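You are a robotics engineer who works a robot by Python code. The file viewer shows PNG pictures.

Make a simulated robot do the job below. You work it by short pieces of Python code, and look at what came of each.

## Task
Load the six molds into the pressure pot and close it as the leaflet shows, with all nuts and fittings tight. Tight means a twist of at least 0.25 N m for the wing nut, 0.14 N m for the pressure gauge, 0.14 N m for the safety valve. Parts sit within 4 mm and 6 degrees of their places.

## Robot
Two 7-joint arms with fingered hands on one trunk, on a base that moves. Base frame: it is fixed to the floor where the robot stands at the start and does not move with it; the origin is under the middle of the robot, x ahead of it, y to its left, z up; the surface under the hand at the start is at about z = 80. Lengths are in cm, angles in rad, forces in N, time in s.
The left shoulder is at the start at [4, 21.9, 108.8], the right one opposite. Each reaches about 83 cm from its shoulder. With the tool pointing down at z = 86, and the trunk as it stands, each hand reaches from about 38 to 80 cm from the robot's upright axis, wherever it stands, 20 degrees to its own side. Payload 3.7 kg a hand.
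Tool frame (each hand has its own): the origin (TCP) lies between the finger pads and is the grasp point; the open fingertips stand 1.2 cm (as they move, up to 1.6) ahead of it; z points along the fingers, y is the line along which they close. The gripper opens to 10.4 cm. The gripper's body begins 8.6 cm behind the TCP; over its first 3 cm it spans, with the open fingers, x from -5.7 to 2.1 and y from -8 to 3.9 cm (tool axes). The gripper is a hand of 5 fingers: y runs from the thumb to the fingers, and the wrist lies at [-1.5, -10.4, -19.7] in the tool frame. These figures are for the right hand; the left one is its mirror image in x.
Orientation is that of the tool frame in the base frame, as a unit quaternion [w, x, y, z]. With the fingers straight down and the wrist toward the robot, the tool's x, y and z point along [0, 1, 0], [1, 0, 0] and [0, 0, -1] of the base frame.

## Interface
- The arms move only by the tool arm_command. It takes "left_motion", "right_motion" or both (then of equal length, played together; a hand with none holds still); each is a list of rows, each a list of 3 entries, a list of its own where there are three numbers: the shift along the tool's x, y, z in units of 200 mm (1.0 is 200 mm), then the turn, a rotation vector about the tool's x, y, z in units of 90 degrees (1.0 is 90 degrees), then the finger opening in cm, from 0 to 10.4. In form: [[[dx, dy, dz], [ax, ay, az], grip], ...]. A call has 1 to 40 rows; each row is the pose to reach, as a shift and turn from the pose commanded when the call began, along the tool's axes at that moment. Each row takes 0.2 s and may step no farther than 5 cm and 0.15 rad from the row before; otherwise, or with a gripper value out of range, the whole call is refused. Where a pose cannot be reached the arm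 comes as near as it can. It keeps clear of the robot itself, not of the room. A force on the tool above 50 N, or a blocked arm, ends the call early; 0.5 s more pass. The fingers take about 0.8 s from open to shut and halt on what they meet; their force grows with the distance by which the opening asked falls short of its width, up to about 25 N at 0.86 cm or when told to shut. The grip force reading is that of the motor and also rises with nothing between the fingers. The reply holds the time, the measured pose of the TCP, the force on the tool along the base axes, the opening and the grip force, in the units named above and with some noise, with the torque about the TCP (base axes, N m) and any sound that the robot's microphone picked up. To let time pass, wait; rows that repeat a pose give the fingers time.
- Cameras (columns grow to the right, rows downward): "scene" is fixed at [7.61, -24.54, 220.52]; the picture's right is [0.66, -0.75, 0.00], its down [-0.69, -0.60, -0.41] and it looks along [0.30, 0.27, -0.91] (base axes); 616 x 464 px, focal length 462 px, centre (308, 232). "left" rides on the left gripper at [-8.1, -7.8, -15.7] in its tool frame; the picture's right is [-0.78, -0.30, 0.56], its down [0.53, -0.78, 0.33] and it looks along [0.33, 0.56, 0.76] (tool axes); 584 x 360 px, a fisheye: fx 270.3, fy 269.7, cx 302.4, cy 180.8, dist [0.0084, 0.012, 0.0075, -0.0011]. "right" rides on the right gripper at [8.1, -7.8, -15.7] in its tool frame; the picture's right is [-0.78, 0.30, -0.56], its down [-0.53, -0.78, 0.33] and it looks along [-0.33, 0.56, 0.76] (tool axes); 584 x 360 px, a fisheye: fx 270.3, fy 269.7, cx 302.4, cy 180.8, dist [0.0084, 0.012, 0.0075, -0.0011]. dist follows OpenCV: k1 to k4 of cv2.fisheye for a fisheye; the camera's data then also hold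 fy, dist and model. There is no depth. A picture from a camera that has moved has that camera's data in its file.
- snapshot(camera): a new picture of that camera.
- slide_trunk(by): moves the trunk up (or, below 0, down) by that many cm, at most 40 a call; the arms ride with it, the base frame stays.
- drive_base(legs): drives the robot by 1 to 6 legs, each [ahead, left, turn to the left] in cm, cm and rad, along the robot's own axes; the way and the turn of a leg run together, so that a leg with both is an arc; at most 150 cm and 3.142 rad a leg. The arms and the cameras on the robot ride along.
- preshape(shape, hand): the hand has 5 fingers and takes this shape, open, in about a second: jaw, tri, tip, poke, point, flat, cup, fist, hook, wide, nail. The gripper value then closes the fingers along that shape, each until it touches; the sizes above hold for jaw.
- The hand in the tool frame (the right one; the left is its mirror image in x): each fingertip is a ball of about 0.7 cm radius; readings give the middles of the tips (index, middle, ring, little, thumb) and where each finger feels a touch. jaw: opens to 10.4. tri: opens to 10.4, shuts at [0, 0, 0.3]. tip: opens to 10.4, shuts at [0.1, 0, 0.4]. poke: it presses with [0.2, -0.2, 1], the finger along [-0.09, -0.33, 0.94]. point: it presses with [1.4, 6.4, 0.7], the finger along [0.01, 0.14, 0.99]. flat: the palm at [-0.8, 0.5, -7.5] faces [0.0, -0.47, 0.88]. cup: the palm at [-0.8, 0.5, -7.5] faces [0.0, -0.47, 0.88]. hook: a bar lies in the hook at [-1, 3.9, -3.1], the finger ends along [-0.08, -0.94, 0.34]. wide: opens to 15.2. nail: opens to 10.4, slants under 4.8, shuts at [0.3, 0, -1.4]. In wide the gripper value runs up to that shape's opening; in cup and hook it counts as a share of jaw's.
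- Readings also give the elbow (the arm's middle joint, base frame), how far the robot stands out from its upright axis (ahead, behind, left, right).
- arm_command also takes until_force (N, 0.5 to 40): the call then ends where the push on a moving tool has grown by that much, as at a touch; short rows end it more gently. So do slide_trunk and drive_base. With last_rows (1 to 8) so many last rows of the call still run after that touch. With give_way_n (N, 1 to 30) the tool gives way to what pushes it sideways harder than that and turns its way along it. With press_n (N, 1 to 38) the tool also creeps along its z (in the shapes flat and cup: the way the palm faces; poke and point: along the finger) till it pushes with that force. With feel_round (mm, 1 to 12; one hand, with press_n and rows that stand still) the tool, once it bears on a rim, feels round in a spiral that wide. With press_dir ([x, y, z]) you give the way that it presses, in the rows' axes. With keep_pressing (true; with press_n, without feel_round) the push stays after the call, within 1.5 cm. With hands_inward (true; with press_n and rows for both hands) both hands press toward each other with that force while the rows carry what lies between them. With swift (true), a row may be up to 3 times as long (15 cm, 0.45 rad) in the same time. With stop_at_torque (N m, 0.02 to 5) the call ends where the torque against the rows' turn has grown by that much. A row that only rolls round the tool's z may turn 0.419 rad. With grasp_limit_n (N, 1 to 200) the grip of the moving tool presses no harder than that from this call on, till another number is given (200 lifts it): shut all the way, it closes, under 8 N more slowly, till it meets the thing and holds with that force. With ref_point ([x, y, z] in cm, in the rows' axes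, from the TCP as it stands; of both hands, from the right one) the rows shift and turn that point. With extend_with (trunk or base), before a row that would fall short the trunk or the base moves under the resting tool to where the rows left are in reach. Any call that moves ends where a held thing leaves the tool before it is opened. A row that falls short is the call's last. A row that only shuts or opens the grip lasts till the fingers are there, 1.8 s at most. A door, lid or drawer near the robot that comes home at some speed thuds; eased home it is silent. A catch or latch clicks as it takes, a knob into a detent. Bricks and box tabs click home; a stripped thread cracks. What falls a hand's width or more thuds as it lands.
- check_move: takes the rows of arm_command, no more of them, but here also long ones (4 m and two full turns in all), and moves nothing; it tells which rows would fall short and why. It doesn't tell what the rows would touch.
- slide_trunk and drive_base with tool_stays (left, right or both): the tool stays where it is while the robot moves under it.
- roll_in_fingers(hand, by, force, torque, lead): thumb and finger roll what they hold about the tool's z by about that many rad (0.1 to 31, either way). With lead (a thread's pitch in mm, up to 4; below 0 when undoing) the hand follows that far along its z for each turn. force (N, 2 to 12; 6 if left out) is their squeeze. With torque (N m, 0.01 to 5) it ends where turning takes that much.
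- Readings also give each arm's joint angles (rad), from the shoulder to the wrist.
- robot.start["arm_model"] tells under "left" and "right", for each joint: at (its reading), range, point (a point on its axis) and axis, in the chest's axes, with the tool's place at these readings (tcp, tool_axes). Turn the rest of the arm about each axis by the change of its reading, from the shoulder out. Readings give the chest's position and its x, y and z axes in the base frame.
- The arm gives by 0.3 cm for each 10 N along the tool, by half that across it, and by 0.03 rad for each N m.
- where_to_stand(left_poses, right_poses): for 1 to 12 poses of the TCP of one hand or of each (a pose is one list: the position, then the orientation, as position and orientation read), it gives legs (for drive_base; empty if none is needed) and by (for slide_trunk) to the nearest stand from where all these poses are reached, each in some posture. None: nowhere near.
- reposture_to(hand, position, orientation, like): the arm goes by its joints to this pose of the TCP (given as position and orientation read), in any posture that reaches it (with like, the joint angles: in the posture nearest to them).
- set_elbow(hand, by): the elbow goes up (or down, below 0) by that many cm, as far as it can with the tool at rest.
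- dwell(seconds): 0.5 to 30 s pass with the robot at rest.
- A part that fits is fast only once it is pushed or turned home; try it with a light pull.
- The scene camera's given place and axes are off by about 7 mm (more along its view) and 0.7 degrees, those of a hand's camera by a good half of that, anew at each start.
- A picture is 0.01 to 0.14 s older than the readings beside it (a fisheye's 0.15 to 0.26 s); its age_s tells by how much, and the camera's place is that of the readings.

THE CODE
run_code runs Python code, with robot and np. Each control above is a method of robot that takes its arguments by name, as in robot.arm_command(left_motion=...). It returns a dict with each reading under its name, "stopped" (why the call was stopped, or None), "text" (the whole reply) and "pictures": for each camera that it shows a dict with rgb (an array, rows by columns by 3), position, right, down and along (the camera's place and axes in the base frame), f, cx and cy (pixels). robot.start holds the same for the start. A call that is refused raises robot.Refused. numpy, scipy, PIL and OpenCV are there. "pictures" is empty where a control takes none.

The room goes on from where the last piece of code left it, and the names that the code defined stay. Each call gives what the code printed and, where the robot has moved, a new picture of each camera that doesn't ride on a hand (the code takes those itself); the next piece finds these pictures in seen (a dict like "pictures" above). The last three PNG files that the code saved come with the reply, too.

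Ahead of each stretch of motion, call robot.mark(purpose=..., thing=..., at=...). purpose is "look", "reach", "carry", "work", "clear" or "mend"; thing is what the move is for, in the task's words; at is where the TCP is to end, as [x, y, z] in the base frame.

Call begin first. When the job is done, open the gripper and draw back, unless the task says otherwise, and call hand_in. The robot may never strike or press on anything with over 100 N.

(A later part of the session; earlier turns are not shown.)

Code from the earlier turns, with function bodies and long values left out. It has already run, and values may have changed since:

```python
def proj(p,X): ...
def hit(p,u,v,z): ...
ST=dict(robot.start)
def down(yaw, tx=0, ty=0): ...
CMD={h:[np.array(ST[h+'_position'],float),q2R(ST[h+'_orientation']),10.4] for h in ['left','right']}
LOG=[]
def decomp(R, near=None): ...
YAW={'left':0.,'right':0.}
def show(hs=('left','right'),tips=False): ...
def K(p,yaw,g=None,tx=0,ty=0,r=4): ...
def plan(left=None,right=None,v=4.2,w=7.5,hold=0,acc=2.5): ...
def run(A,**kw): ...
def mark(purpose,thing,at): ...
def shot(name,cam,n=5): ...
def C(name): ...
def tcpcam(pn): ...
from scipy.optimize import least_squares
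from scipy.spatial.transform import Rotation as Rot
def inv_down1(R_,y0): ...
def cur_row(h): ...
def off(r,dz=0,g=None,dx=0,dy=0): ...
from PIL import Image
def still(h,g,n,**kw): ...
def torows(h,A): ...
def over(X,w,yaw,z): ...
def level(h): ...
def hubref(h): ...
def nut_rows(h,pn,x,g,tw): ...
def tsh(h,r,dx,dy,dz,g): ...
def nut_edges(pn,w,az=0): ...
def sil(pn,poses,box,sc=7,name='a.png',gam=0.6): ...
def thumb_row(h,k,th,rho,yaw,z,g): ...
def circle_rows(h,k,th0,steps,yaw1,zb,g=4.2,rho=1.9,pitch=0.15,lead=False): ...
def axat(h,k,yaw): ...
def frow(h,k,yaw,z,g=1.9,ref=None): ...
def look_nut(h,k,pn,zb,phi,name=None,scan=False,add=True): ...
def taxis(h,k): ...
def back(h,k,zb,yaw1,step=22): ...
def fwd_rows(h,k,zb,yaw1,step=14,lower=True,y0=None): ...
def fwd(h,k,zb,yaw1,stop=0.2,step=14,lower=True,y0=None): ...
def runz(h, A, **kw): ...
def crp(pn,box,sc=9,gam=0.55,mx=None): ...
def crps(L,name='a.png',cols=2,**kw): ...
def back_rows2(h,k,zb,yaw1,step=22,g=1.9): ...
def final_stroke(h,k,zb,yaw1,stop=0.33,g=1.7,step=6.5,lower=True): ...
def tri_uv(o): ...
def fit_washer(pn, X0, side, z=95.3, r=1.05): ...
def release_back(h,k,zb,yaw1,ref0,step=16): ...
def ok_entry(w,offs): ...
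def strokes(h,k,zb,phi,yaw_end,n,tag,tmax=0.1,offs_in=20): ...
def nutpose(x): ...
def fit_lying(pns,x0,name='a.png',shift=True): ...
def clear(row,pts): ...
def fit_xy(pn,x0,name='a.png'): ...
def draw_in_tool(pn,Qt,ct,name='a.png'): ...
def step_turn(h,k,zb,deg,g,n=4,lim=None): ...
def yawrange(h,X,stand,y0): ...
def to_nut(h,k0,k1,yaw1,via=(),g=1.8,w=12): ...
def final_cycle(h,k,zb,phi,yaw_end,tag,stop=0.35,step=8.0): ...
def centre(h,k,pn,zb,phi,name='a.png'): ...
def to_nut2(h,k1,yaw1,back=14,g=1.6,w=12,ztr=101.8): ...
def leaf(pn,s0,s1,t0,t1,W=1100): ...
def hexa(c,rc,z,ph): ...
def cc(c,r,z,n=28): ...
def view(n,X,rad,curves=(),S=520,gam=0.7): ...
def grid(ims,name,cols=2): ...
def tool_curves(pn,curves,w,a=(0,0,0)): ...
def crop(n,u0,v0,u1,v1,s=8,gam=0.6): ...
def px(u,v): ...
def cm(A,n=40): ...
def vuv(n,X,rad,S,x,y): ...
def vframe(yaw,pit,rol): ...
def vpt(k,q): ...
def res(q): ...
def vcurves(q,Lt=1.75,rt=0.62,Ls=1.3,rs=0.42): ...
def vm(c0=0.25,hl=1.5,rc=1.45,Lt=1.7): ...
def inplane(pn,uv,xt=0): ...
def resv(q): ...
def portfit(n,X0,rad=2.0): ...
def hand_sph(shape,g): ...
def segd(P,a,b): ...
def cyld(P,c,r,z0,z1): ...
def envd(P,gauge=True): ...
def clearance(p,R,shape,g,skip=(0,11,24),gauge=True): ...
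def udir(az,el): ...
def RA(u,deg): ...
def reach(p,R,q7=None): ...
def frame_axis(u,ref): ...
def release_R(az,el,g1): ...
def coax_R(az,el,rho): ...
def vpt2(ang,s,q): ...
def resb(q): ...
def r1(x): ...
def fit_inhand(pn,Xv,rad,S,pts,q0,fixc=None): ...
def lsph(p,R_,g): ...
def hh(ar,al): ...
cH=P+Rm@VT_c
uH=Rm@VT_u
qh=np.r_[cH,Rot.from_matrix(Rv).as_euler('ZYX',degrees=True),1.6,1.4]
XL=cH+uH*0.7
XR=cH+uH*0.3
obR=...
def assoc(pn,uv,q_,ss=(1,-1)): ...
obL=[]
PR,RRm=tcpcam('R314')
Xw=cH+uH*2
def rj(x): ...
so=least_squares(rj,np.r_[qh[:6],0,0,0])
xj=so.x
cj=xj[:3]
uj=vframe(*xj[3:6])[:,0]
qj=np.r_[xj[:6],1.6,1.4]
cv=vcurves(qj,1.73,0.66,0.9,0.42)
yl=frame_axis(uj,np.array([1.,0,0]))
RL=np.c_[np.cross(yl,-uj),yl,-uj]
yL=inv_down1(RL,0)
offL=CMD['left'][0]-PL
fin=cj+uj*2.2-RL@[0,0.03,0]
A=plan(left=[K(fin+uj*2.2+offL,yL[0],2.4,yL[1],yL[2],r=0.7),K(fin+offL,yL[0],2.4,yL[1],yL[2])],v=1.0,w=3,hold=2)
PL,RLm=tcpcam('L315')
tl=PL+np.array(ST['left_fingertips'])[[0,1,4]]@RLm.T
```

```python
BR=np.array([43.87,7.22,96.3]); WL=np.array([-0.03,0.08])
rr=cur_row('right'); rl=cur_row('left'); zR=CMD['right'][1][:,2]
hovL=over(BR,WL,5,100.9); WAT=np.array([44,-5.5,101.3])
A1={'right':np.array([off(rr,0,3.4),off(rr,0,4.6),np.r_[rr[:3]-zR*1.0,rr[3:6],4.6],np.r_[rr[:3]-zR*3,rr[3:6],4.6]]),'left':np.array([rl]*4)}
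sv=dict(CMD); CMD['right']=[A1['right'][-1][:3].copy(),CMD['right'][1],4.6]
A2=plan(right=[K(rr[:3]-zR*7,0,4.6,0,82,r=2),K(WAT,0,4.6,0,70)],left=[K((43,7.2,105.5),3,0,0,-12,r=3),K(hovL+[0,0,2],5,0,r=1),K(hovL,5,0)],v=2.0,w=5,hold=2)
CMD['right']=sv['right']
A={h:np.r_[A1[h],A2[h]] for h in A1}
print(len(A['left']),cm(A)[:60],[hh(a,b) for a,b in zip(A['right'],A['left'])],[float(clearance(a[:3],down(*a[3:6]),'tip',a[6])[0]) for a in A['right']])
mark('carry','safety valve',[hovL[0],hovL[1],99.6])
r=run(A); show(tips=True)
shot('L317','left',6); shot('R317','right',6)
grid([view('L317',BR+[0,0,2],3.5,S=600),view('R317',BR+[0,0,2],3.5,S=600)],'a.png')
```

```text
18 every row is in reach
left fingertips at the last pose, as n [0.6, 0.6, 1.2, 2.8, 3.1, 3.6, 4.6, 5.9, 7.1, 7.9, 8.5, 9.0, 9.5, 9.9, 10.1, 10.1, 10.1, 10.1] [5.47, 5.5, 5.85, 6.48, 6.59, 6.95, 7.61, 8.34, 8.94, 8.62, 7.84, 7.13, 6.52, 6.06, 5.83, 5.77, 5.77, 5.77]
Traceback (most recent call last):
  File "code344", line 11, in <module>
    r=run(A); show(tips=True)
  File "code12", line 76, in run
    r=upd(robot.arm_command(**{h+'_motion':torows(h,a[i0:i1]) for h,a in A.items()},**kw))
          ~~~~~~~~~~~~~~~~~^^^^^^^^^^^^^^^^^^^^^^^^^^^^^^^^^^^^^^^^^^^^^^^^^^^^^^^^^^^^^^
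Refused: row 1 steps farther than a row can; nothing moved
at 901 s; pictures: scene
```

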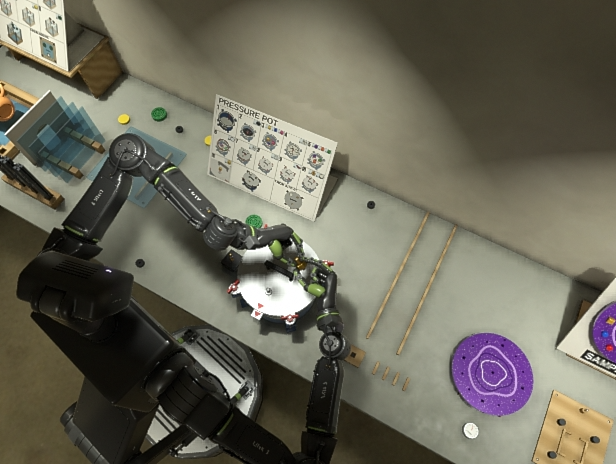

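```python
print(rr,rl,CMD['right'],CMD['left'],YAW)
for h in A: 
    R_=torows(h,A[h]); print(h,[ (np.round(np.array(x[0])*20,1).tolist(),np.round(np.array(x[1])*90,1).tolist(),x[2]) for x in R_[:7]])
```

```text
[ 40.    4.  105.8   0.    0.   85.    0. ] [ 39.66   6.01 107.2   -0.     0.     0.     0.  ] [array([ 40. ,   4. , 105.8]), array([[ 0.  ,  1.  ,  0.  ],
       [ 0.09,  0.  ,  1.  ],
       [ 1.  ,  0.  , -0.09]]), 0.0] [array([ 39.66,   6.01, 107.2 ]), array([[ 0.  ,  1.  ,  0.01],
       [ 0.74,  0.  , -0.67],
       [-0.67,  0.01, -0.74]]), 0] {'left': np.float64(-8.55495033420599e-16), 'right': np.float64(0.0)}
right [([0.0, 0.0, 0.0], [0.0, -0.0, 0.0], 3.4), ([0.0, 0.0, 0.0], [0.0, -0.0, 0.0], 4.6), ([-0.0, 0.0, -1.0], [0.0, -0.0, 0.0], 4.6), ([0.0, 0.0, -3.0], [0.0, -0.0, 0.0], 4.6), ([0.0, 0.0, -3.2], [0.0, -0.2, 0.0], 4.6), ([0.0, 0.0, -3.9], [0.0, -0.7, 0.0], 4.6), ([-0.0, 0.0, -4.9], [0.0, -1.5, 0.0], 4.6)]
left [([0.0, 0.0, 0.0], [0.4, 42.0, 0.0], 0.0), ([0.0, 0.0, 0.0], [0.4, 42.0, 0.0], 0.0), ([0.0, 0.0, 0.0], [0.4, 42.0, 0.0], 0.0), ([0.0, 0.0, 0.0], [0.4, 42.0, 0.0], 0.0), ([0.1, 0.1, 0.0], [-0.1, 1.0, -0.1], 0.0), ([0.3, 0.4, 0.1], [-0.2, 3.9, -0.3], 0.0), ([0.6, 1.0, 0.1], [-0.4, 8.6, -0.7], 0.0)]
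at 901 s; pictures: none, as the robot has not moved
```

```python
def inv_down1(R_,y0): return np.array(decomp(R_,y0))
rr=cur_row('right'); rl=cur_row('left'); print(rr,rl)
A['left'][:4]=rl
for h in A:
    R_=torows(h,A[h]); T_=np.array([[0,0,0]]+[x[1] for x in R_])*90; print(h,np.abs(np.diff(T_,axis=0)).max())
r=run(A); show(tips=True)
shot('L317','left',6); shot('R317','right',6)
grid([view('L317',BR+[0,0,2],3.5,S=600),view('R317',BR+[0,0,2],3.5,S=600)],'a.png')
```

```text
[ 40.    4.  105.8   0.    0.   85.    0. ] [ 39.66   6.01 107.2   -0.    -0.41 -42.02   0.  ]
right 1.9136200459930324
left 4.897524433203637
t 905.5 stopped: None | base [-5.29, 22.22, 0.003] chest z 115.57
left p [ 43.74   7.02 101.01] ypt [ 4.9  0.1 -0.1] cmd-p [ 0.05  0.22 -0.11] F [0.1, 0.2, 0.0] T [-0.01, 0.04, 0.01] w 0.45 gf 5.8 q [ 1.8  -0.18 -1.66  1.33  1.18 -1.51  1.62] elb [28.37, 36.92, 122.48]
  tips [[-0.83, 0.97, 0.46], [0.93, 0.95, 0.41], [2.47, -0.38, -6.46], [3.78, -0.59, -6.99], [-0.05, -1.08, 0.32]]
right p [ 43.73  -5.59 101.24] ypt [ 0.5  0.  70.1] cmd-p [0.27 0.09 0.06] F [-0.6, 0.1, -0.1] T [0.0, 0.0, 0.0] w 4.34 gf 0.0 q [ 0.26  1.12 -0.14  1.69 -0.98  0.85 -2.84] elb [4.61, -27.59, 102.37]
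  tips [[-0.01, 2.94, 0.45], [-0.8, -0.44, -4.64], [-2.46, -0.8, -5.49], [-3.71, -0.82, -6.16], [-0.09, -3.12, 0.31]]
  >> left_mean force: [-0.37, 0.32, 0.15]
  >> left_touch: [[-0.68, 0.42, 0.38], [0.52, 0.59, 0.39], -, -, [-0.08, -0.61, 0.27]]
  >> right_mean force: [0.16, -0.29, 0.12]
  >> left joints allow a turn about the tool's z of: [2.269, -0.524]
  >> right joints allow a turn about the tool's z of: [2.443, -0.175]
at 906 s; pictures: scene, a.png
```

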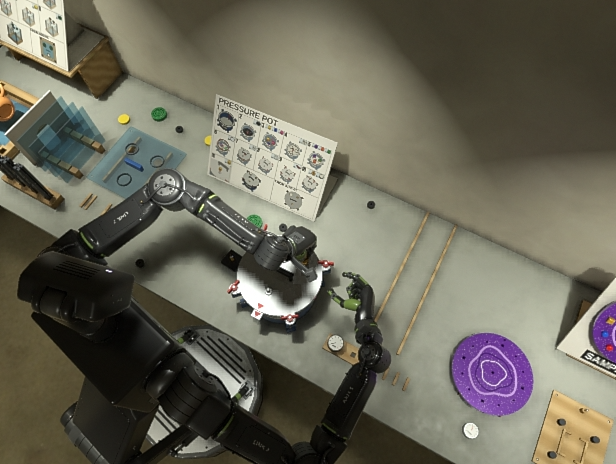

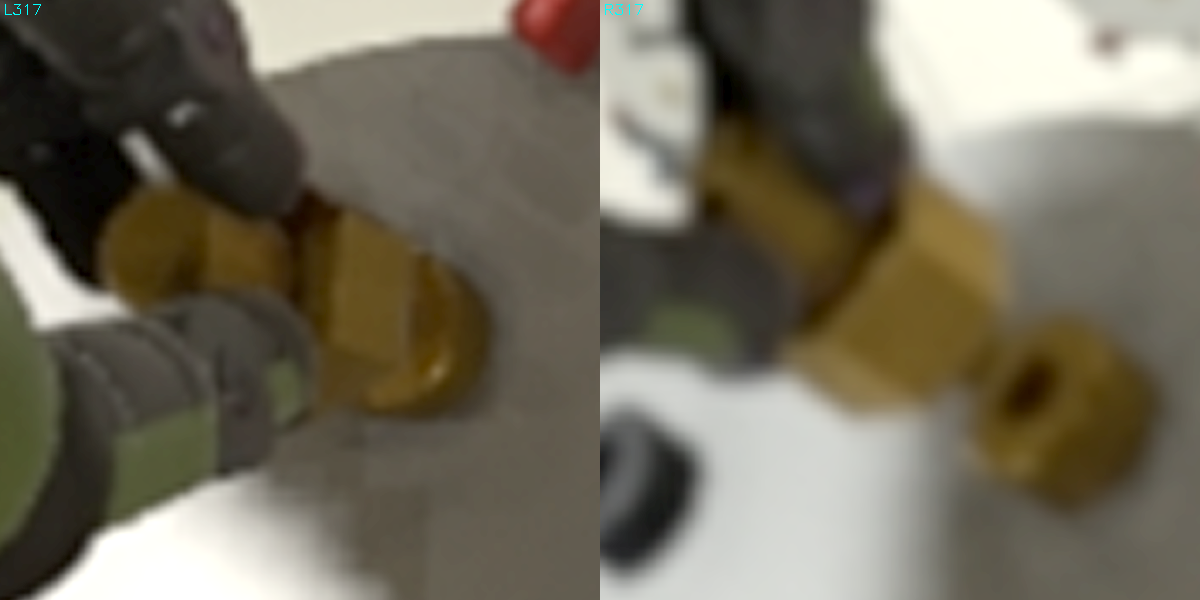

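```python
PL,RLm=tcpcam('L317'); print(PL)
Rv0=tcpcam('L315')[1].T@vframe(*xj[3:6])
q7=np.r_[PL+RLm@[-0.06,0.05,2.1],0,0,0,1.6,1.4]; Rv7=RLm@Rv0
def vc2(c,Rv,Lt=1.73,rt=0.66,Ls=0.9,rs=0.42,h=0.8,rc=1.4):
    S_=np.array([[0,0,1],[1,0,0],[0,1,0]]); cs=[hexa((0,0),rc,h,0),hexa((0,0),rc,-h,0),cc((0,0),rt,h+Lt,16),cc((0,0),rs,-h-Ls,12)]
    return [c+(m@S_.T)@Rv.T for m in cs]
pcv=lambda B:[cc(B,1.1,96.3),cc(B,0.5,96.3,14),cc(B,1.1,95.15)]
Xm=BR+[0,0,1.7]
grid([view('L317',Xm,3,S=660,gam=0.55),view('R317',Xm,3,S=660,gam=0.55),view('L317',Xm,3,vc2(q7[:3],Rv7)+pcv(BR),S=660,gam=0.55),view('R317',Xm,3,vc2(q7[:3],Rv7)+pcv(BR),S=660,gam=0.55)],'a.png')
```

```text
[ 43.69   7.18 100.92]
at 906 s; pictures: a.png
```

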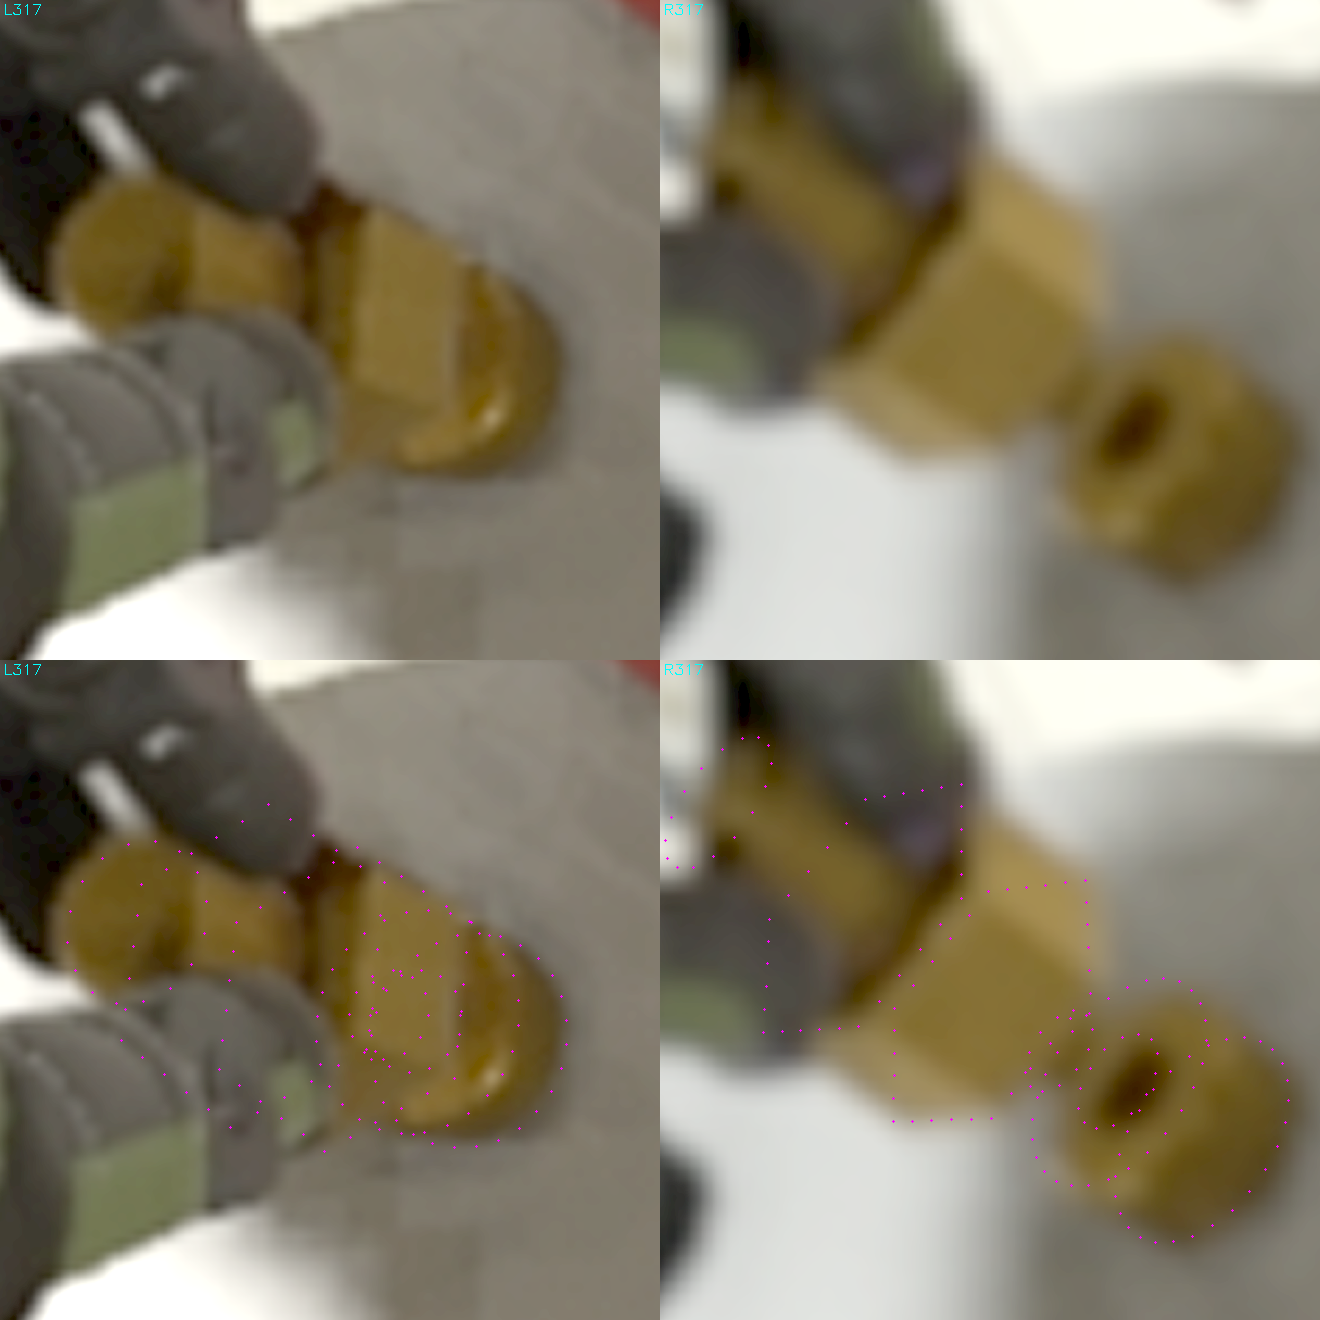

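```python
e7=Rot.from_matrix(Rv7)
def vp3(c,Rv,a,s): return c+Rv@[s*0.8,1.4*np.cos(np.radians(a)),1.4*np.sin(np.radians(a))]
def asc(pn,uv,c,Rv,s): return min((np.linalg.norm(proj(C(pn),vp3(c,Rv,a,s))-uv),a) for a in range(0,360,60))[1]
def mk(pn,L,sh=(0,0)):
    o=[]
    for v,s in L:
        uv=np.array(vuv(pn,Xm,3,660,*v)); o.append((uv,asc(pn,np.array(vuv(pn,Xm,3,660,v[0]-sh[0],v[1]-sh[1])),q7[:3],Rv7,s),s))
    return o
oL=mk('L317',[((370,203),1),((350,378),1),((470,255),-1),((455,412),-1),((340,478),-1)])
oR=mk('R317',[((150,383),1),((225,375),1),((310,245),1),((322,148),1),((248,465),-1),((350,455),-1),((442,330),-1),((442,228),-1)],(25,15))
print([o[1:] for o in oL],[o[1:] for o in oR])
def rj(x):
    c=x[:3]; Rv=RA(np.r_[x[3:6]]/max(np.linalg.norm(x[3:6]),1e-9),np.linalg.norm(x[3:6]))@Rv7; dR=x[6:9]; B=np.r_[x[9:11],96.3]; out=[]
    for uv,a,s in oL: out+=list(proj(C('L317'),vp3(c,Rv,a,s))-uv)
    for uv,a,s in oR: out+=list(0.7*(proj(C('R317'),vp3(c,Rv,a,s)+dR)-uv))
    out+=list(proj(C('L317'),c+Rv@[2.5,0,0])-np.array(vuv('L317',Xm,3,660,128,258)))
    out+=list(2*(proj(C('R317'),B+dR)-np.array(vuv('R317',Xm,3,660,474,428))))
    for v in [(562,355),(470,476),(520,290),(535,440)]:
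        H_=hit(C('L317'),*vuv('L317',Xm,3,660,*v),95.2); out.append((np.linalg.norm(H_[:2]-B[:2])-1.08)*12)
    t=RLm.T@(c+Rv[:,0]*1.72-PL); out+=[(t[0]+0.06)/0.08,(t[1]-0.05)/0.08,(t[2]-0.38)/0.15]
    return np.r_[out,dR/0.3,x[3:6]/6]
so=least_squares(rj,np.r_[q7[:3],0.1,0.1,0.1,0,0,0,BR[:2]]); x=so.x; print(x.round(2),so.fun.round(1))
Rv=RA(x[3:6]/np.linalg.norm(x[3:6]),np.linalg.norm(x[3:6]))@Rv7; tip=x[:3]-Rv[:,0]*1.7
print('axis',Rv[:,0].round(3),'tip',tip,'port',x[9:11],'need',x[9:11]-tip[:2])
J=so.jac; print(np.sqrt(np.diag(np.linalg.inv(J.T@J)))*0.6)
```

```text
[(60, 1), (0, 1), (60, -1), (0, -1), (300, -1)] [(300, 1), (0, 1), (60, 1), (120, 1), (300, -1), (0, -1), (60, -1), (120, -1)]
[43.79  7.08 98.86 -2.96  0.59  0.78 -0.01  0.01 -0.24 43.92  7.24] [ 0.6  1.   1.2  0.2 -0.  -0.7  0.3 -0.6 -0.9  0.6 -1.4 -0.1 -0.6 -0.3  0.3 -0.3 -0.3 -0.9  0.6  0.4  0.1  0.4  0.4  0.4  0.2 -0.  -0.3 -0.   0.2  0.1  0.4 -0.4 -0.4
  0.1  0.5  0.8 -0.2 -0.   0.  -0.8 -0.5  0.1  0.1]
axis [0.01 0.06 1.  ] tip [43.77  6.98 97.16] port [43.92  7.24] need [0.16 0.26]
[0.03 0.03 0.05 0.92 0.83 1.18 0.05 0.14 0.1  0.03 0.03]
at 906 s; pictures: none, as the robot has not moved
```

```python
uV=Rv[:,0]; Q=Rot.align_vectors([[0,0,1]],[uV])[0]; Q=Rot.from_rotvec(Q.as_rotvec()*0.8).as_matrix()
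Rv_t=RLm.T@Rv; c_t=RLm.T@(x[:3]-PL); tip_t=RLm.T@(tip-PL); BRL=np.r_[x[9:11],96.3]; print(c_t,tip_t)
Rn=Q@CMD['left'][1]; Pn=BRL+[0,0,0.25]-(Q@RLm)@tip_t; d=Pn-PL; print(d)
rl=cur_row('left'); e=np.r_[rl[:3]+d,inv_down1(Rn,5),0]
A=np.array([rl+(e-rl)*s for s in (0.4,0.8,1,1,1)]); r=run({'left':A}); show('left',True)
shot('L318','left',6); shot('R318','right',6)
PL,RLm=tcpcam('L318'); print('tip by readings',PL+RLm@tip_t,'port',BRL)
cvn=vc2(PL+RLm@c_t,RLm@Rv_t)
grid([view('L318',Xm,3,S=660,gam=0.55),view('R318',Xm,3,S=660,gam=0.55),view('L318',Xm,3,cvn+pcv(BRL),S=660,gam=0.55),view('R318',Xm,3,[c+x[6:9] for c in cvn+pcv(BRL)],S=660,gam=0.55)],'a.png')
```

```text
[-0.11  0.09  2.06] [-0.21  0.06  3.76]
[ 0.12  0.09 -0.6 ]
t 906.6 stopped: None | base [-5.29, 22.22, 0.003] chest z 115.75
left p [ 43.86   7.34 100.39] ypt [ 4.9 -0.9  2.7] cmd-p [ 0.05 -0.01 -0.09] F [0.3, -1.5, 0.7] T [0.01, 0.0, 0.01] w 0.45 gf 5.4 q [ 1.75 -0.2  -1.63  1.31  1.1  -1.58  1.58] elb [28.87, 36.48, 121.28]
  tips [[-0.83, 0.97, 0.46], [0.93, 0.95, 0.41], [2.47, -0.38, -6.46], [3.78, -0.59, -6.99], [-0.05, -1.08, 0.32]]
  >> left_mean force: [-0.05, 0.1, 0.11]
  >> left_touch: [[-0.58, 0.57, 0.32], [0.48, 0.62, 0.4], -, -, [-0.11, -0.57, 0.31]]
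  >> right_mean force: [-0.02, -0.11, -0.19]
  >> left joints allow a turn about the tool's z of: [2.269, -0.349]
tip by readings [43.76  7.16 96.65] port [43.92  7.24 96.3 ]
at 907 s; pictures: scene, a.png
```

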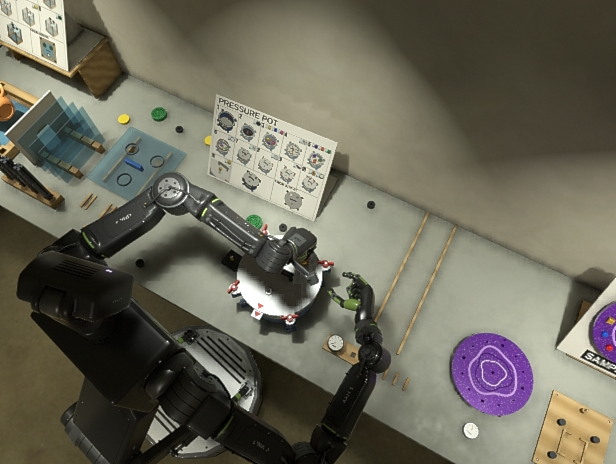

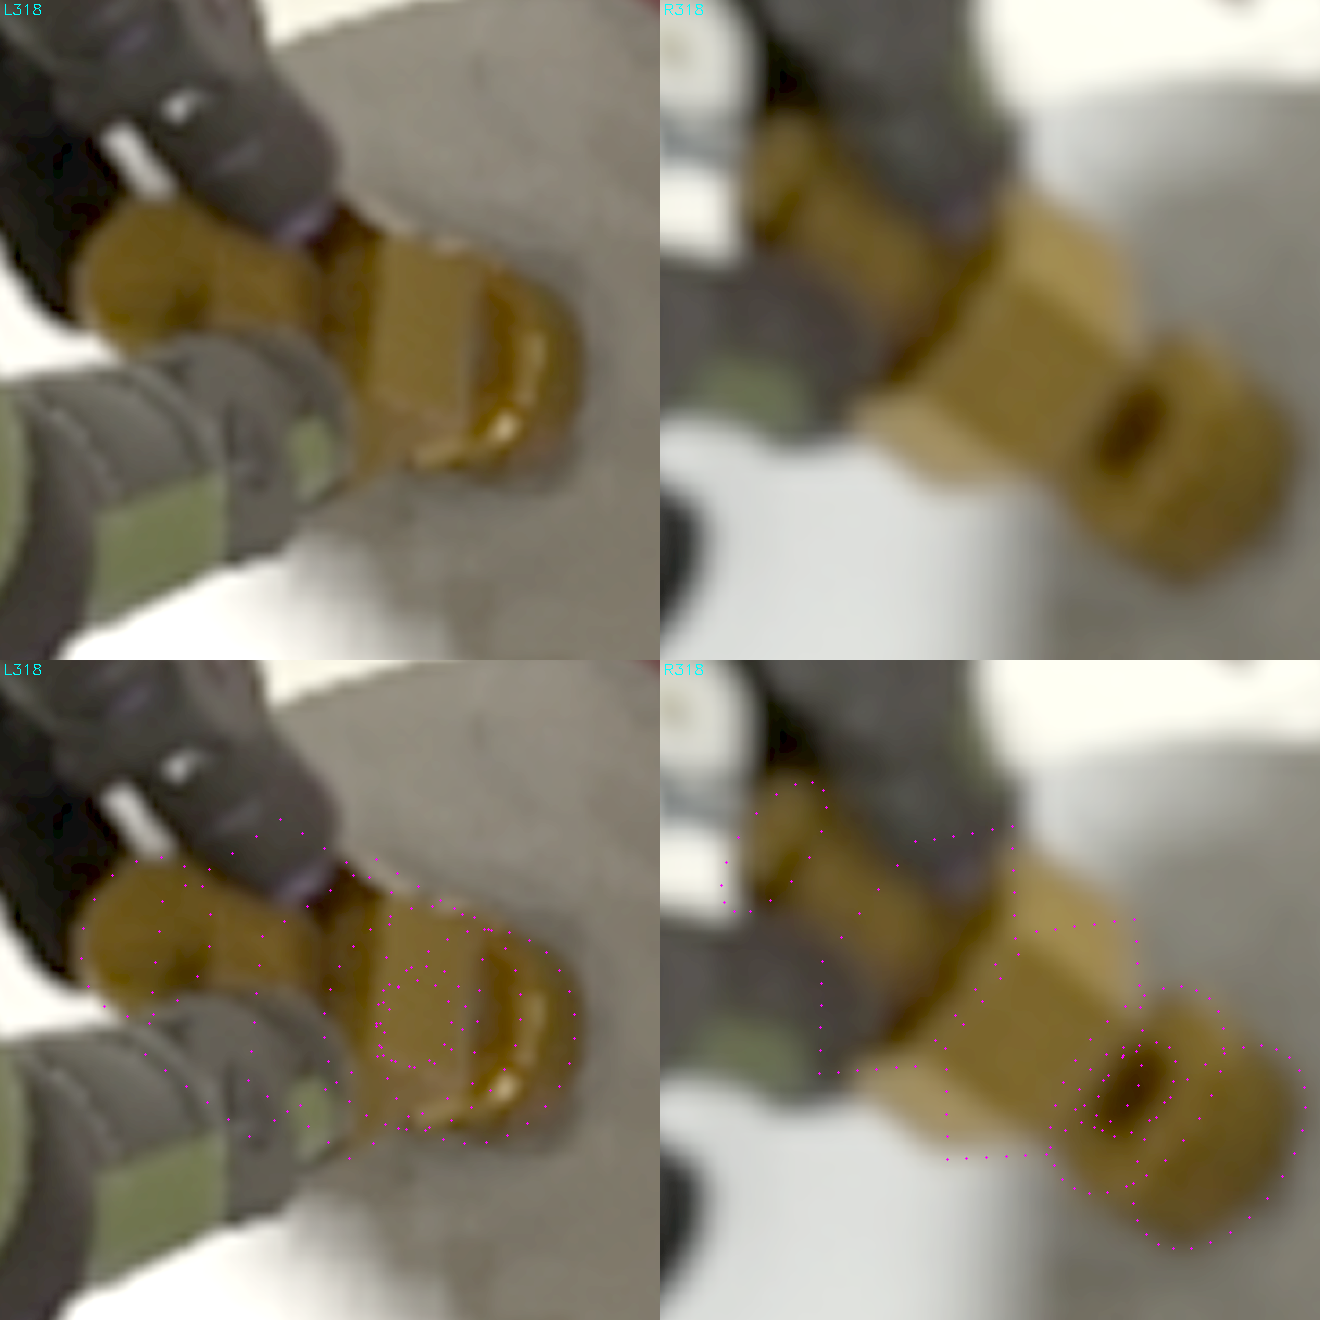

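```python
mark('work','safety valve',[44.0,7.3,99.5])
rl=cur_row('left')
A=np.array([off(rl,-0.03,None,0.16,0.02),off(rl,-0.1,None,0.17,0.02)]+[off(rl,-0.1-0.12*i,None,0.17,0.02) for i in range(1,10)])
r=run({'left':A},until_force=1.3); show('left',True)
shot('L319','left',6); shot('R319','right',6)
PL,RLm=tcpcam('L319'); print('tip by readings',PL+RLm@tip_t,'port',BRL)
cvn=vc2(PL+RLm@c_t,RLm@Rv_t)
grid([view('L319',Xm,3,S=660,gam=0.55),view('R319',Xm,3,S=660,gam=0.55),view('L319',Xm,3,cvn+pcv(BRL),S=660,gam=0.55),view('R319',Xm,3,[c+x[6:9] for c in cvn+pcv(BRL)],S=660,gam=0.55)],'a.png')
```

```text
t 909.5 stopped: stopped in row 11 (left hand): the held thing left the tool; the commanded pose is now the measured one | base [-5.28, 22.22, 0.003] chest z 115.48
left p [44.18  7.44 99.37] ypt [ 4.9 -0.9  2.6] cmd-p [0. 0. 0.] F [0.6, -0.2, -0.5] T [-0.01, 0.01, -0.03] w 0.4 gf 5.5 q [ 1.7  -0.2  -1.6   1.3   1.04 -1.6   1.56] elb [28.96, 36.49, 119.54]
  tips [[-0.85, 0.48, 0.27], [0.94, 0.57, 0.22], [2.47, -0.38, -6.46], [3.68, -0.56, -7.21], [-0.14, -0.37, 0.15]]
  >> left joints allow a turn about the tool's z of: [2.269, -0.349]
  >> heard: thud
  >> stopped in row 11 (left hand): the held thing left the tool; the commanded pose is now the measured one
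tip by readings [44.2   7.39 95.66] port [43.92  7.24 96.3 ]
at 910 s; pictures: scene, a.png
```

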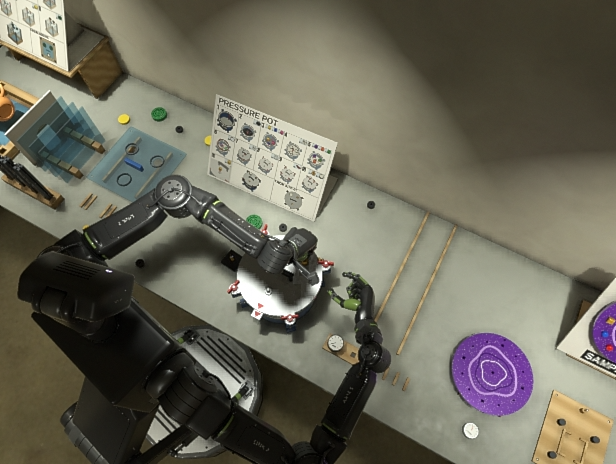

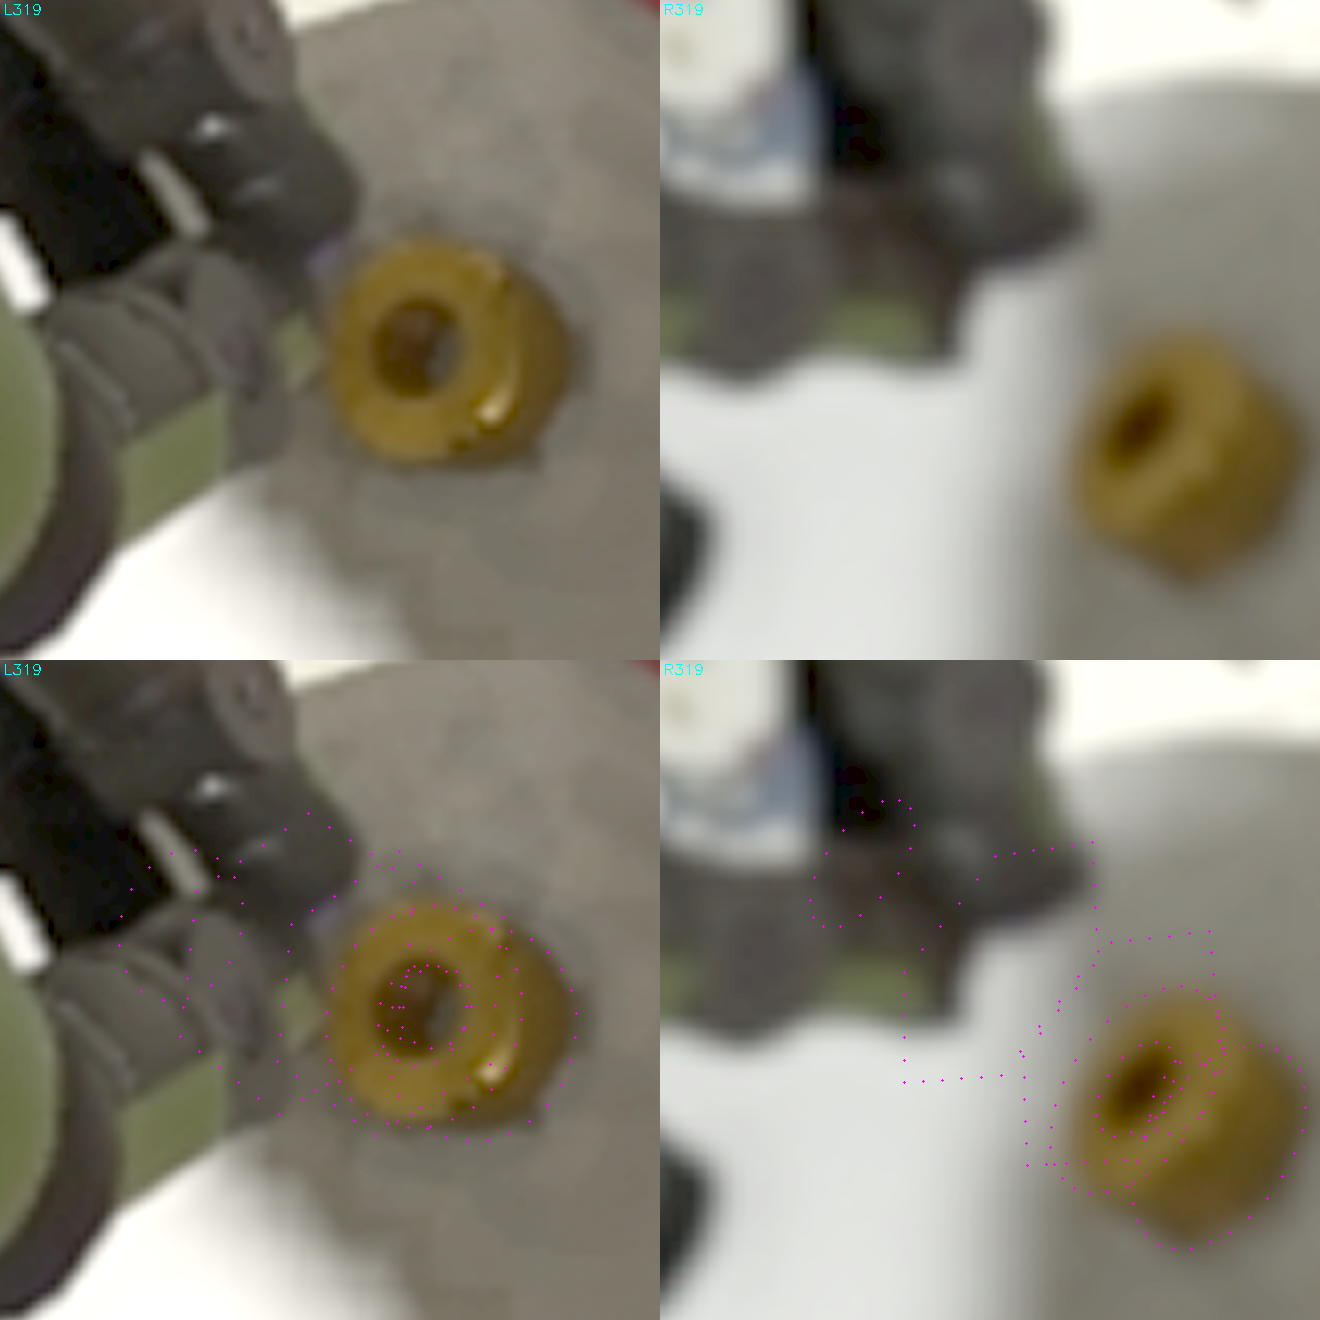

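```python
shot('S320','scene',6); shot('L320','left',4); shot('R320','right',4)
Image.fromarray(C('S320')['rgb']).resize((1540,1160),Image.BICUBIC).save('a.png')
Image.fromarray(C('L320')['rgb']).resize((1168,720),Image.BICUBIC).save('b.png')
Image.fromarray(C('R320')['rgb']).resize((1168,720),Image.BICUBIC).save('c.png')
```

```text
at 910 s; pictures: a.png, b.png, c.png
```

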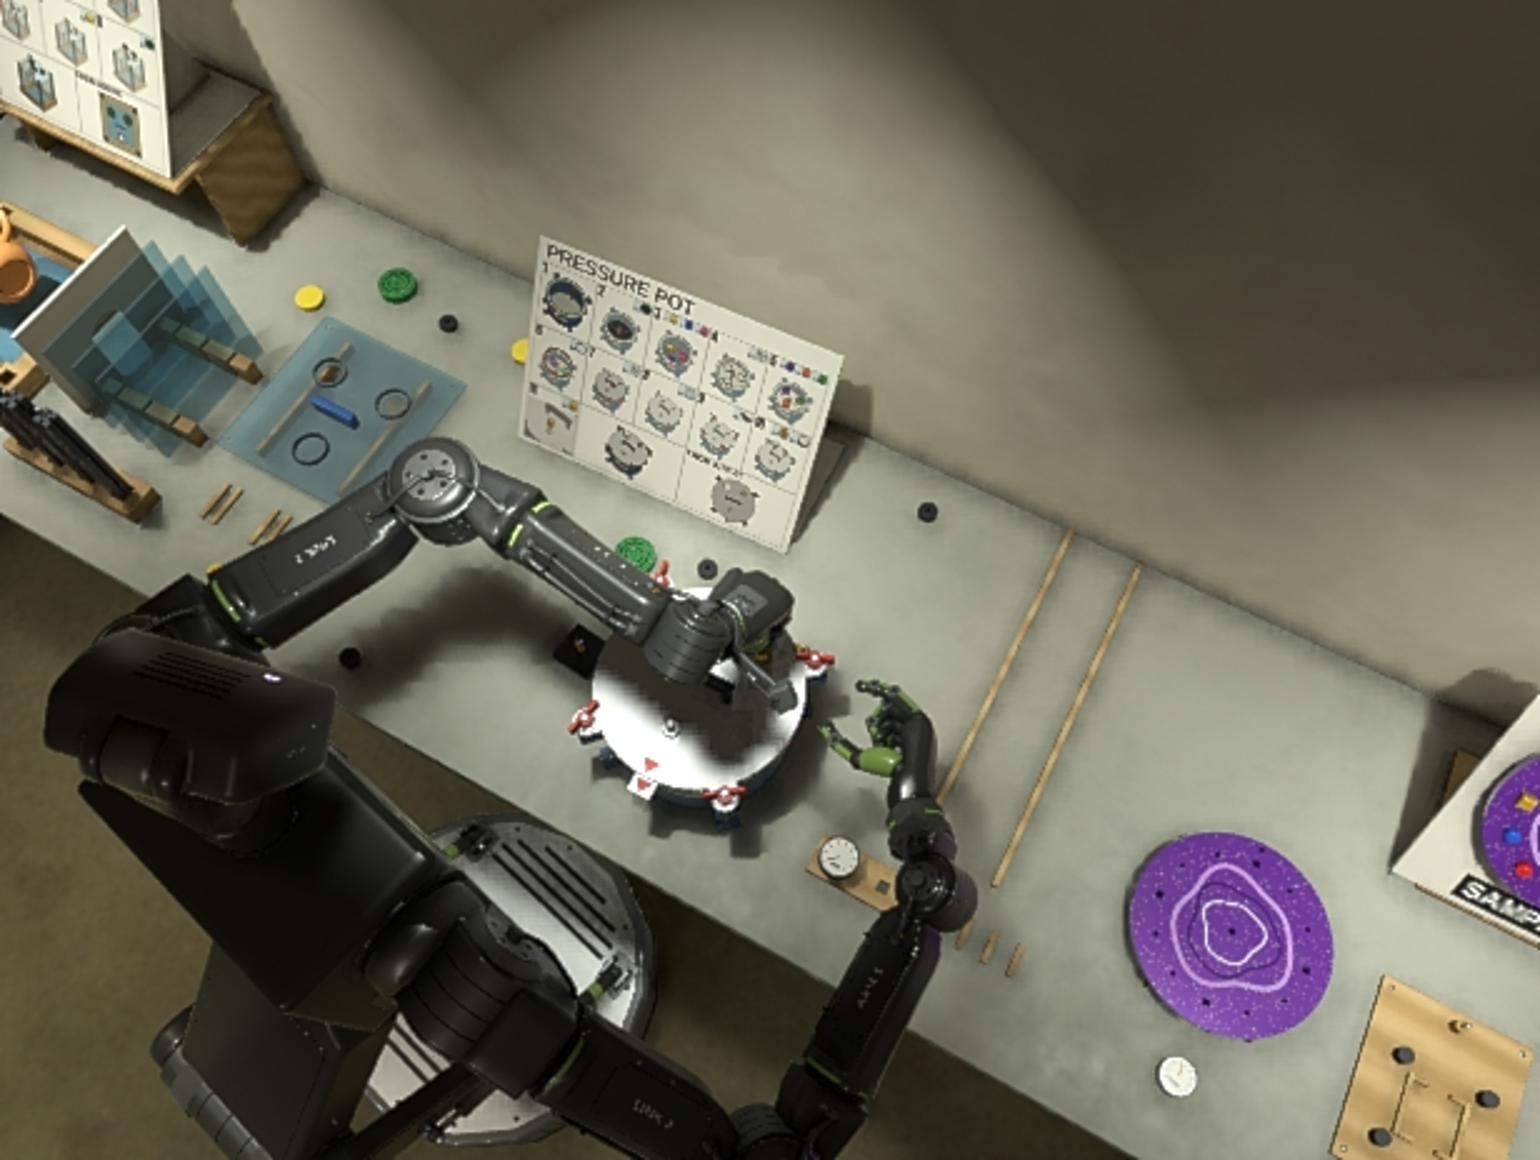

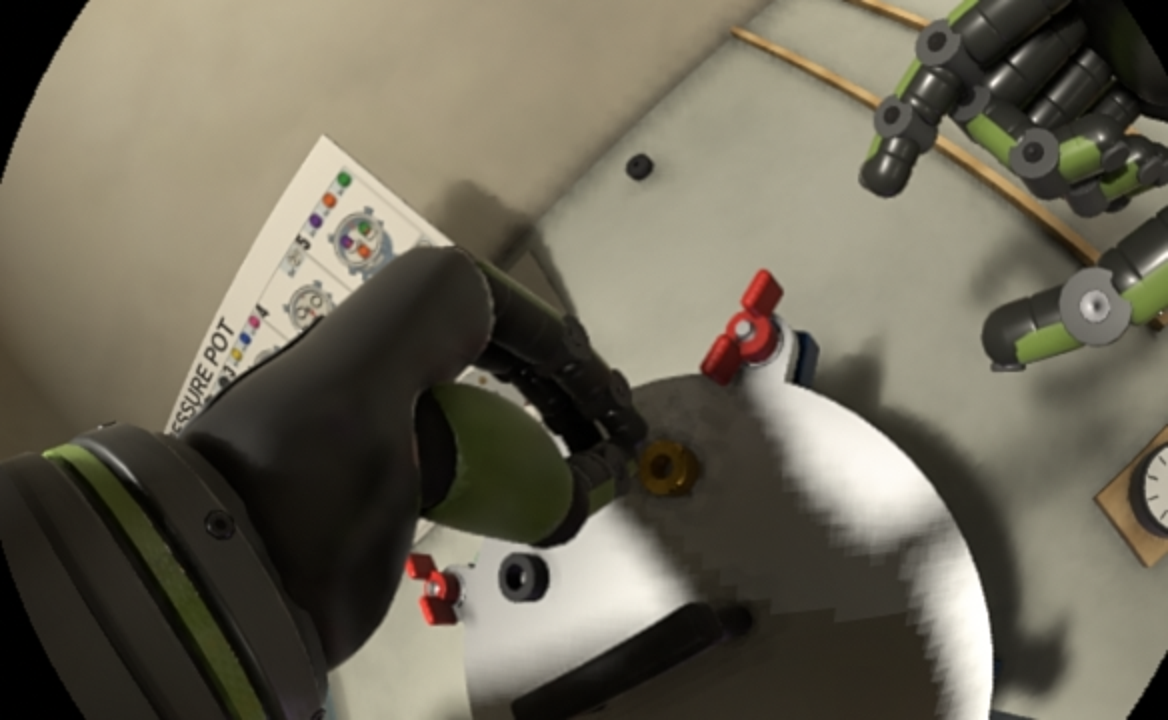

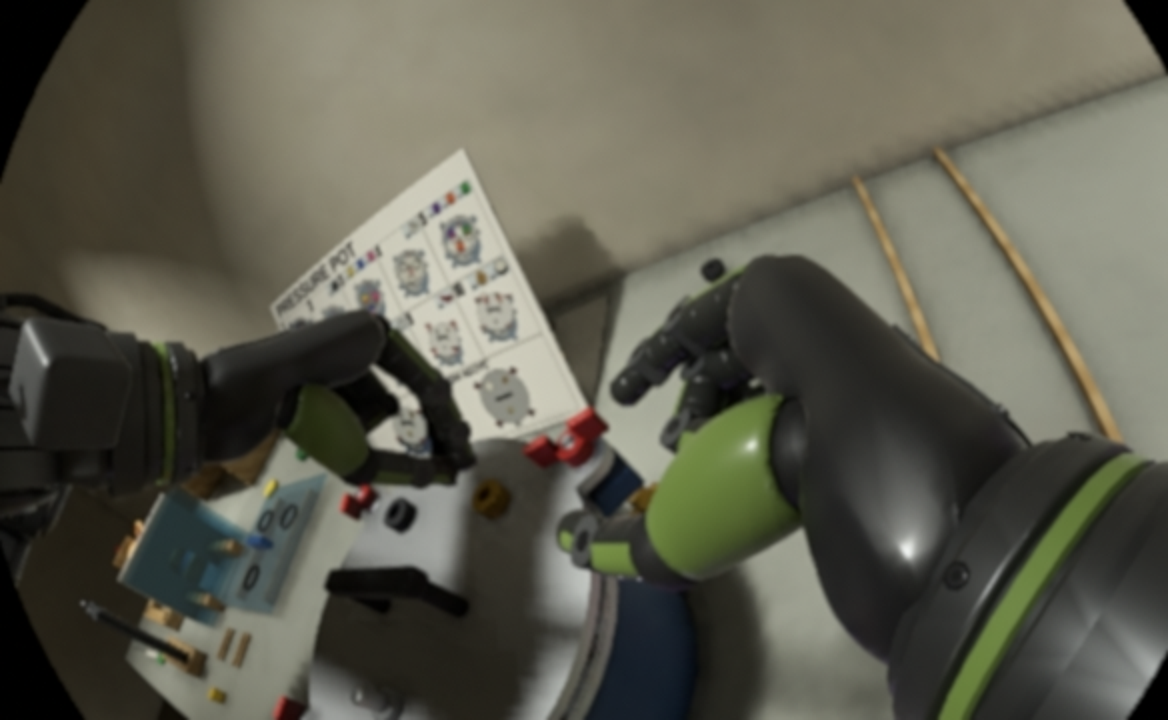

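```python
Xn=hit(C('R320'),321.5,247.5,81.6); print(Xn,np.linalg.norm(Xn[:2]-[36.5,9.9]))
grid([view('R320',Xn,6,S=500),view('S320',Xn,12,S=500),view('L320',Xn,10,S=500),view('S304',Xn,12,S=500)],'a.png')
for l in LOG[-4:]: print(l['clock'],l['left_position'],l['chest position'],l['left_joint angles'])
```

```text
[51.33  7.13 81.6 ] 15.086896754586627
900.7 [39.66, 6.01, 107.2] [-5.12, 22.47, 115.54] [1.887, 0.213, -1.716, 1.888, 0.937, -0.941, 2.265]
905.5 [43.74, 7.02, 101.01] [-5.02, 22.4, 115.57] [1.803, -0.183, -1.663, 1.328, 1.178, -1.511, 1.62]
906.6 [43.86, 7.34, 100.39] [-5.11, 22.46, 115.75] [1.751, -0.204, -1.632, 1.309, 1.105, -1.576, 1.583]
909.5 [44.18, 7.44, 99.37] [-5.13, 22.46, 115.48] [1.698, -0.202, -1.597, 1.302, 1.045, -1.599, 1.564]
at 910 s; pictures: a.png
```

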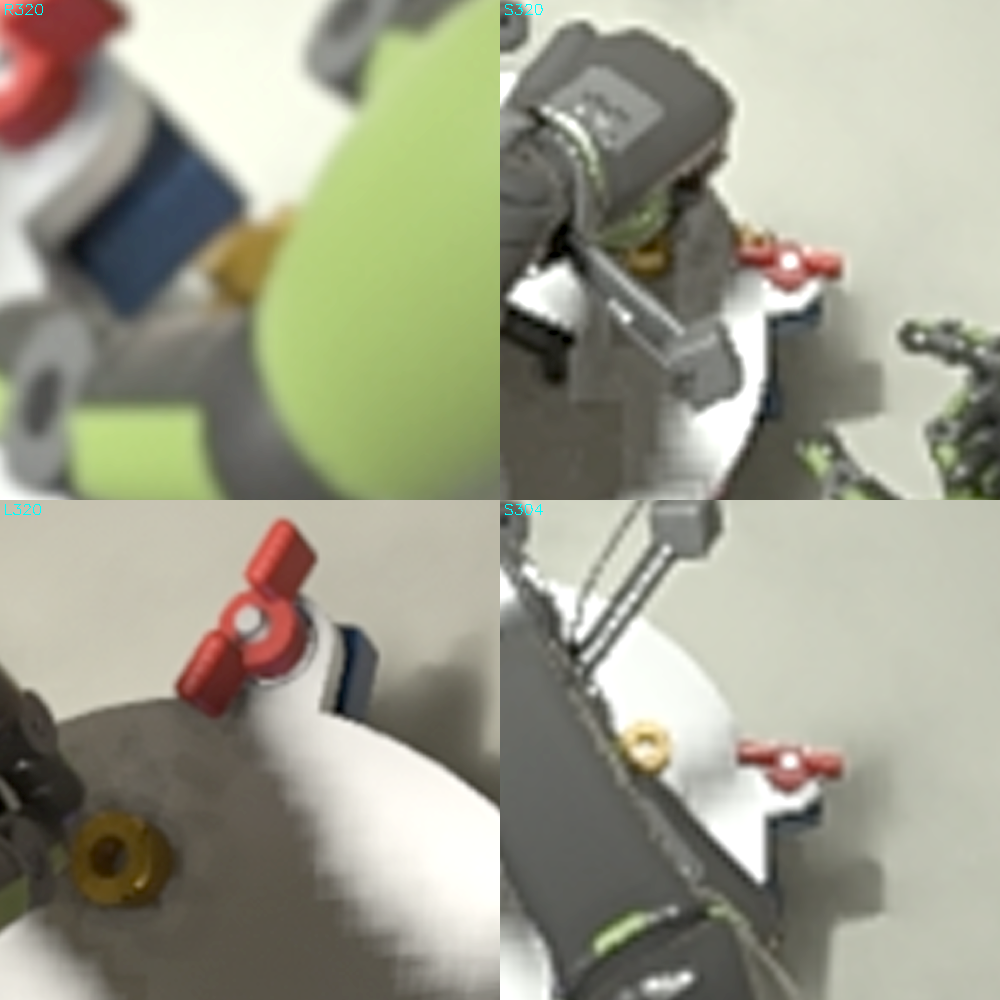

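```python
WATL=np.array([41,23,103.0])
A=plan(left=[K((44,8.5,104),5,2,0,-5,r=3),K(WATL+[0,-4,3],0,3,0,-50,r=3),K(WATL,0,3,0,-70)],
       right=[K((46,-7,103),-10,4.4,0,50,r=4),K((50,-5,103),-90,4.4)],v=3.5,w=7.5,hold=2)
print(len(A['left']),cm(A)[:200],[hh(a,b) for a,b in zip(A['right'],A['left'])],[float(clearance(a[:3],down(*a[3:6]),'tip',a[6])[0]) for a in A['right']])
def lclear(a):
    P_,r_=lsph(a[:3],down(*a[3:6]),a[6]); return round(float(min((d-r_).min() for d in envd(P_).values())),1)
print([lclear(a) for a in A['left']])
```

```text
21 every row is in reach
left fingertips at the last pose, as now bent (base frame): [[41.4, 22.4, 103.6], [41.4, 23.1, 102.1], [40.5, 29.9, 102.9], [40.3, 30.9, 102.0], [40.6, 22.8, 103.0]]
right finger [10.5, 10.9, 10.9, 11.4, 11.8, 12.2, 12.7, 13.5, 14.5, 15.8, 17.4, 17.6, 18.1, 17.9, 17.9, 18.4, 19.2, 20.0, 20.3, 20.3, 20.3] [5.91, 6.35, 7.08, 7.85, 8.32, 8.1, 7.64, 7.2, 6.77, 6.37, 6.02, 5.7, 5.45, 5.25, 5.12, 5.06, 5.08, 5.12, 5.14, 5.14, 5.14]
[2.8, 3.7, 4.7, 5.3, 5.4, 5.5, 5.6, 5.7, 5.8, 5.9, 6.0, 6.3, 6.6, 6.6, 5.7, 5.0, 4.3, 3.9, 3.8, 3.8, 3.8]
at 910 s; pictures: scene
```

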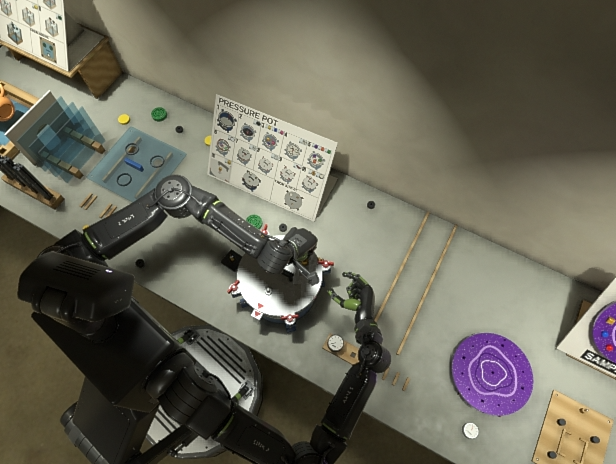

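```python
mark('mend','safety valve',[50,-5,103])
r=run(A); show()
shot('R321','right',6); shot('L321','left',4); shot('S321','scene',4)
grid([view('R321',Xn,6,S=600),view('S321',Xn,12,S=600)],'a.png')
Image.fromarray(C('R321')['rgb']).resize((1168,720),Image.BICUBIC).save('b.png')
Image.fromarray(C('L321')['rgb']).resize((1168,720),Image.BICUBIC).save('c.png')
```

```text
t 914.7 stopped: None | base [-5.29, 22.22, 0.003] chest z 115.59
left p [ 40.98  22.91 102.94] ypt [  0.1   0.3 -70. ] cmd-p [0.02 0.09 0.06] F [1.3, 0.1, 0.4] T [0.01, -0.02, -0.03] w 2.86 gf 0.0 q [ 1.01  0.88 -1.17  2.15  0.68 -0.51  1.95] elb [17.07, 67.88, 104.94]
right p [ 49.81  -4.9  102.85] ypt [-89.7   0.   -0.1] cmd-p [ 0.19 -0.1   0.15] F [-0.3, 0.1, 1.0] T [0.0, 0.0, -0.01] w 4.24 gf 0.0 q [ 1.83  0.55 -1.75  1.37 -1.84  2.01 -0.89] elb [25.99, -14.12, 122.45]
  >> left_mean force: [-0.11, -0.37, -0.08]
  >> right_mean force: [0.06, 0.02, 0.02]
  >> left joints allow a turn about the tool's z of: [6.283, -2.793]
  >> right joints allow a turn about the tool's z of: [0.873, -1.92]
at 915 s; pictures: scene, a.png, b.png, c.png
```

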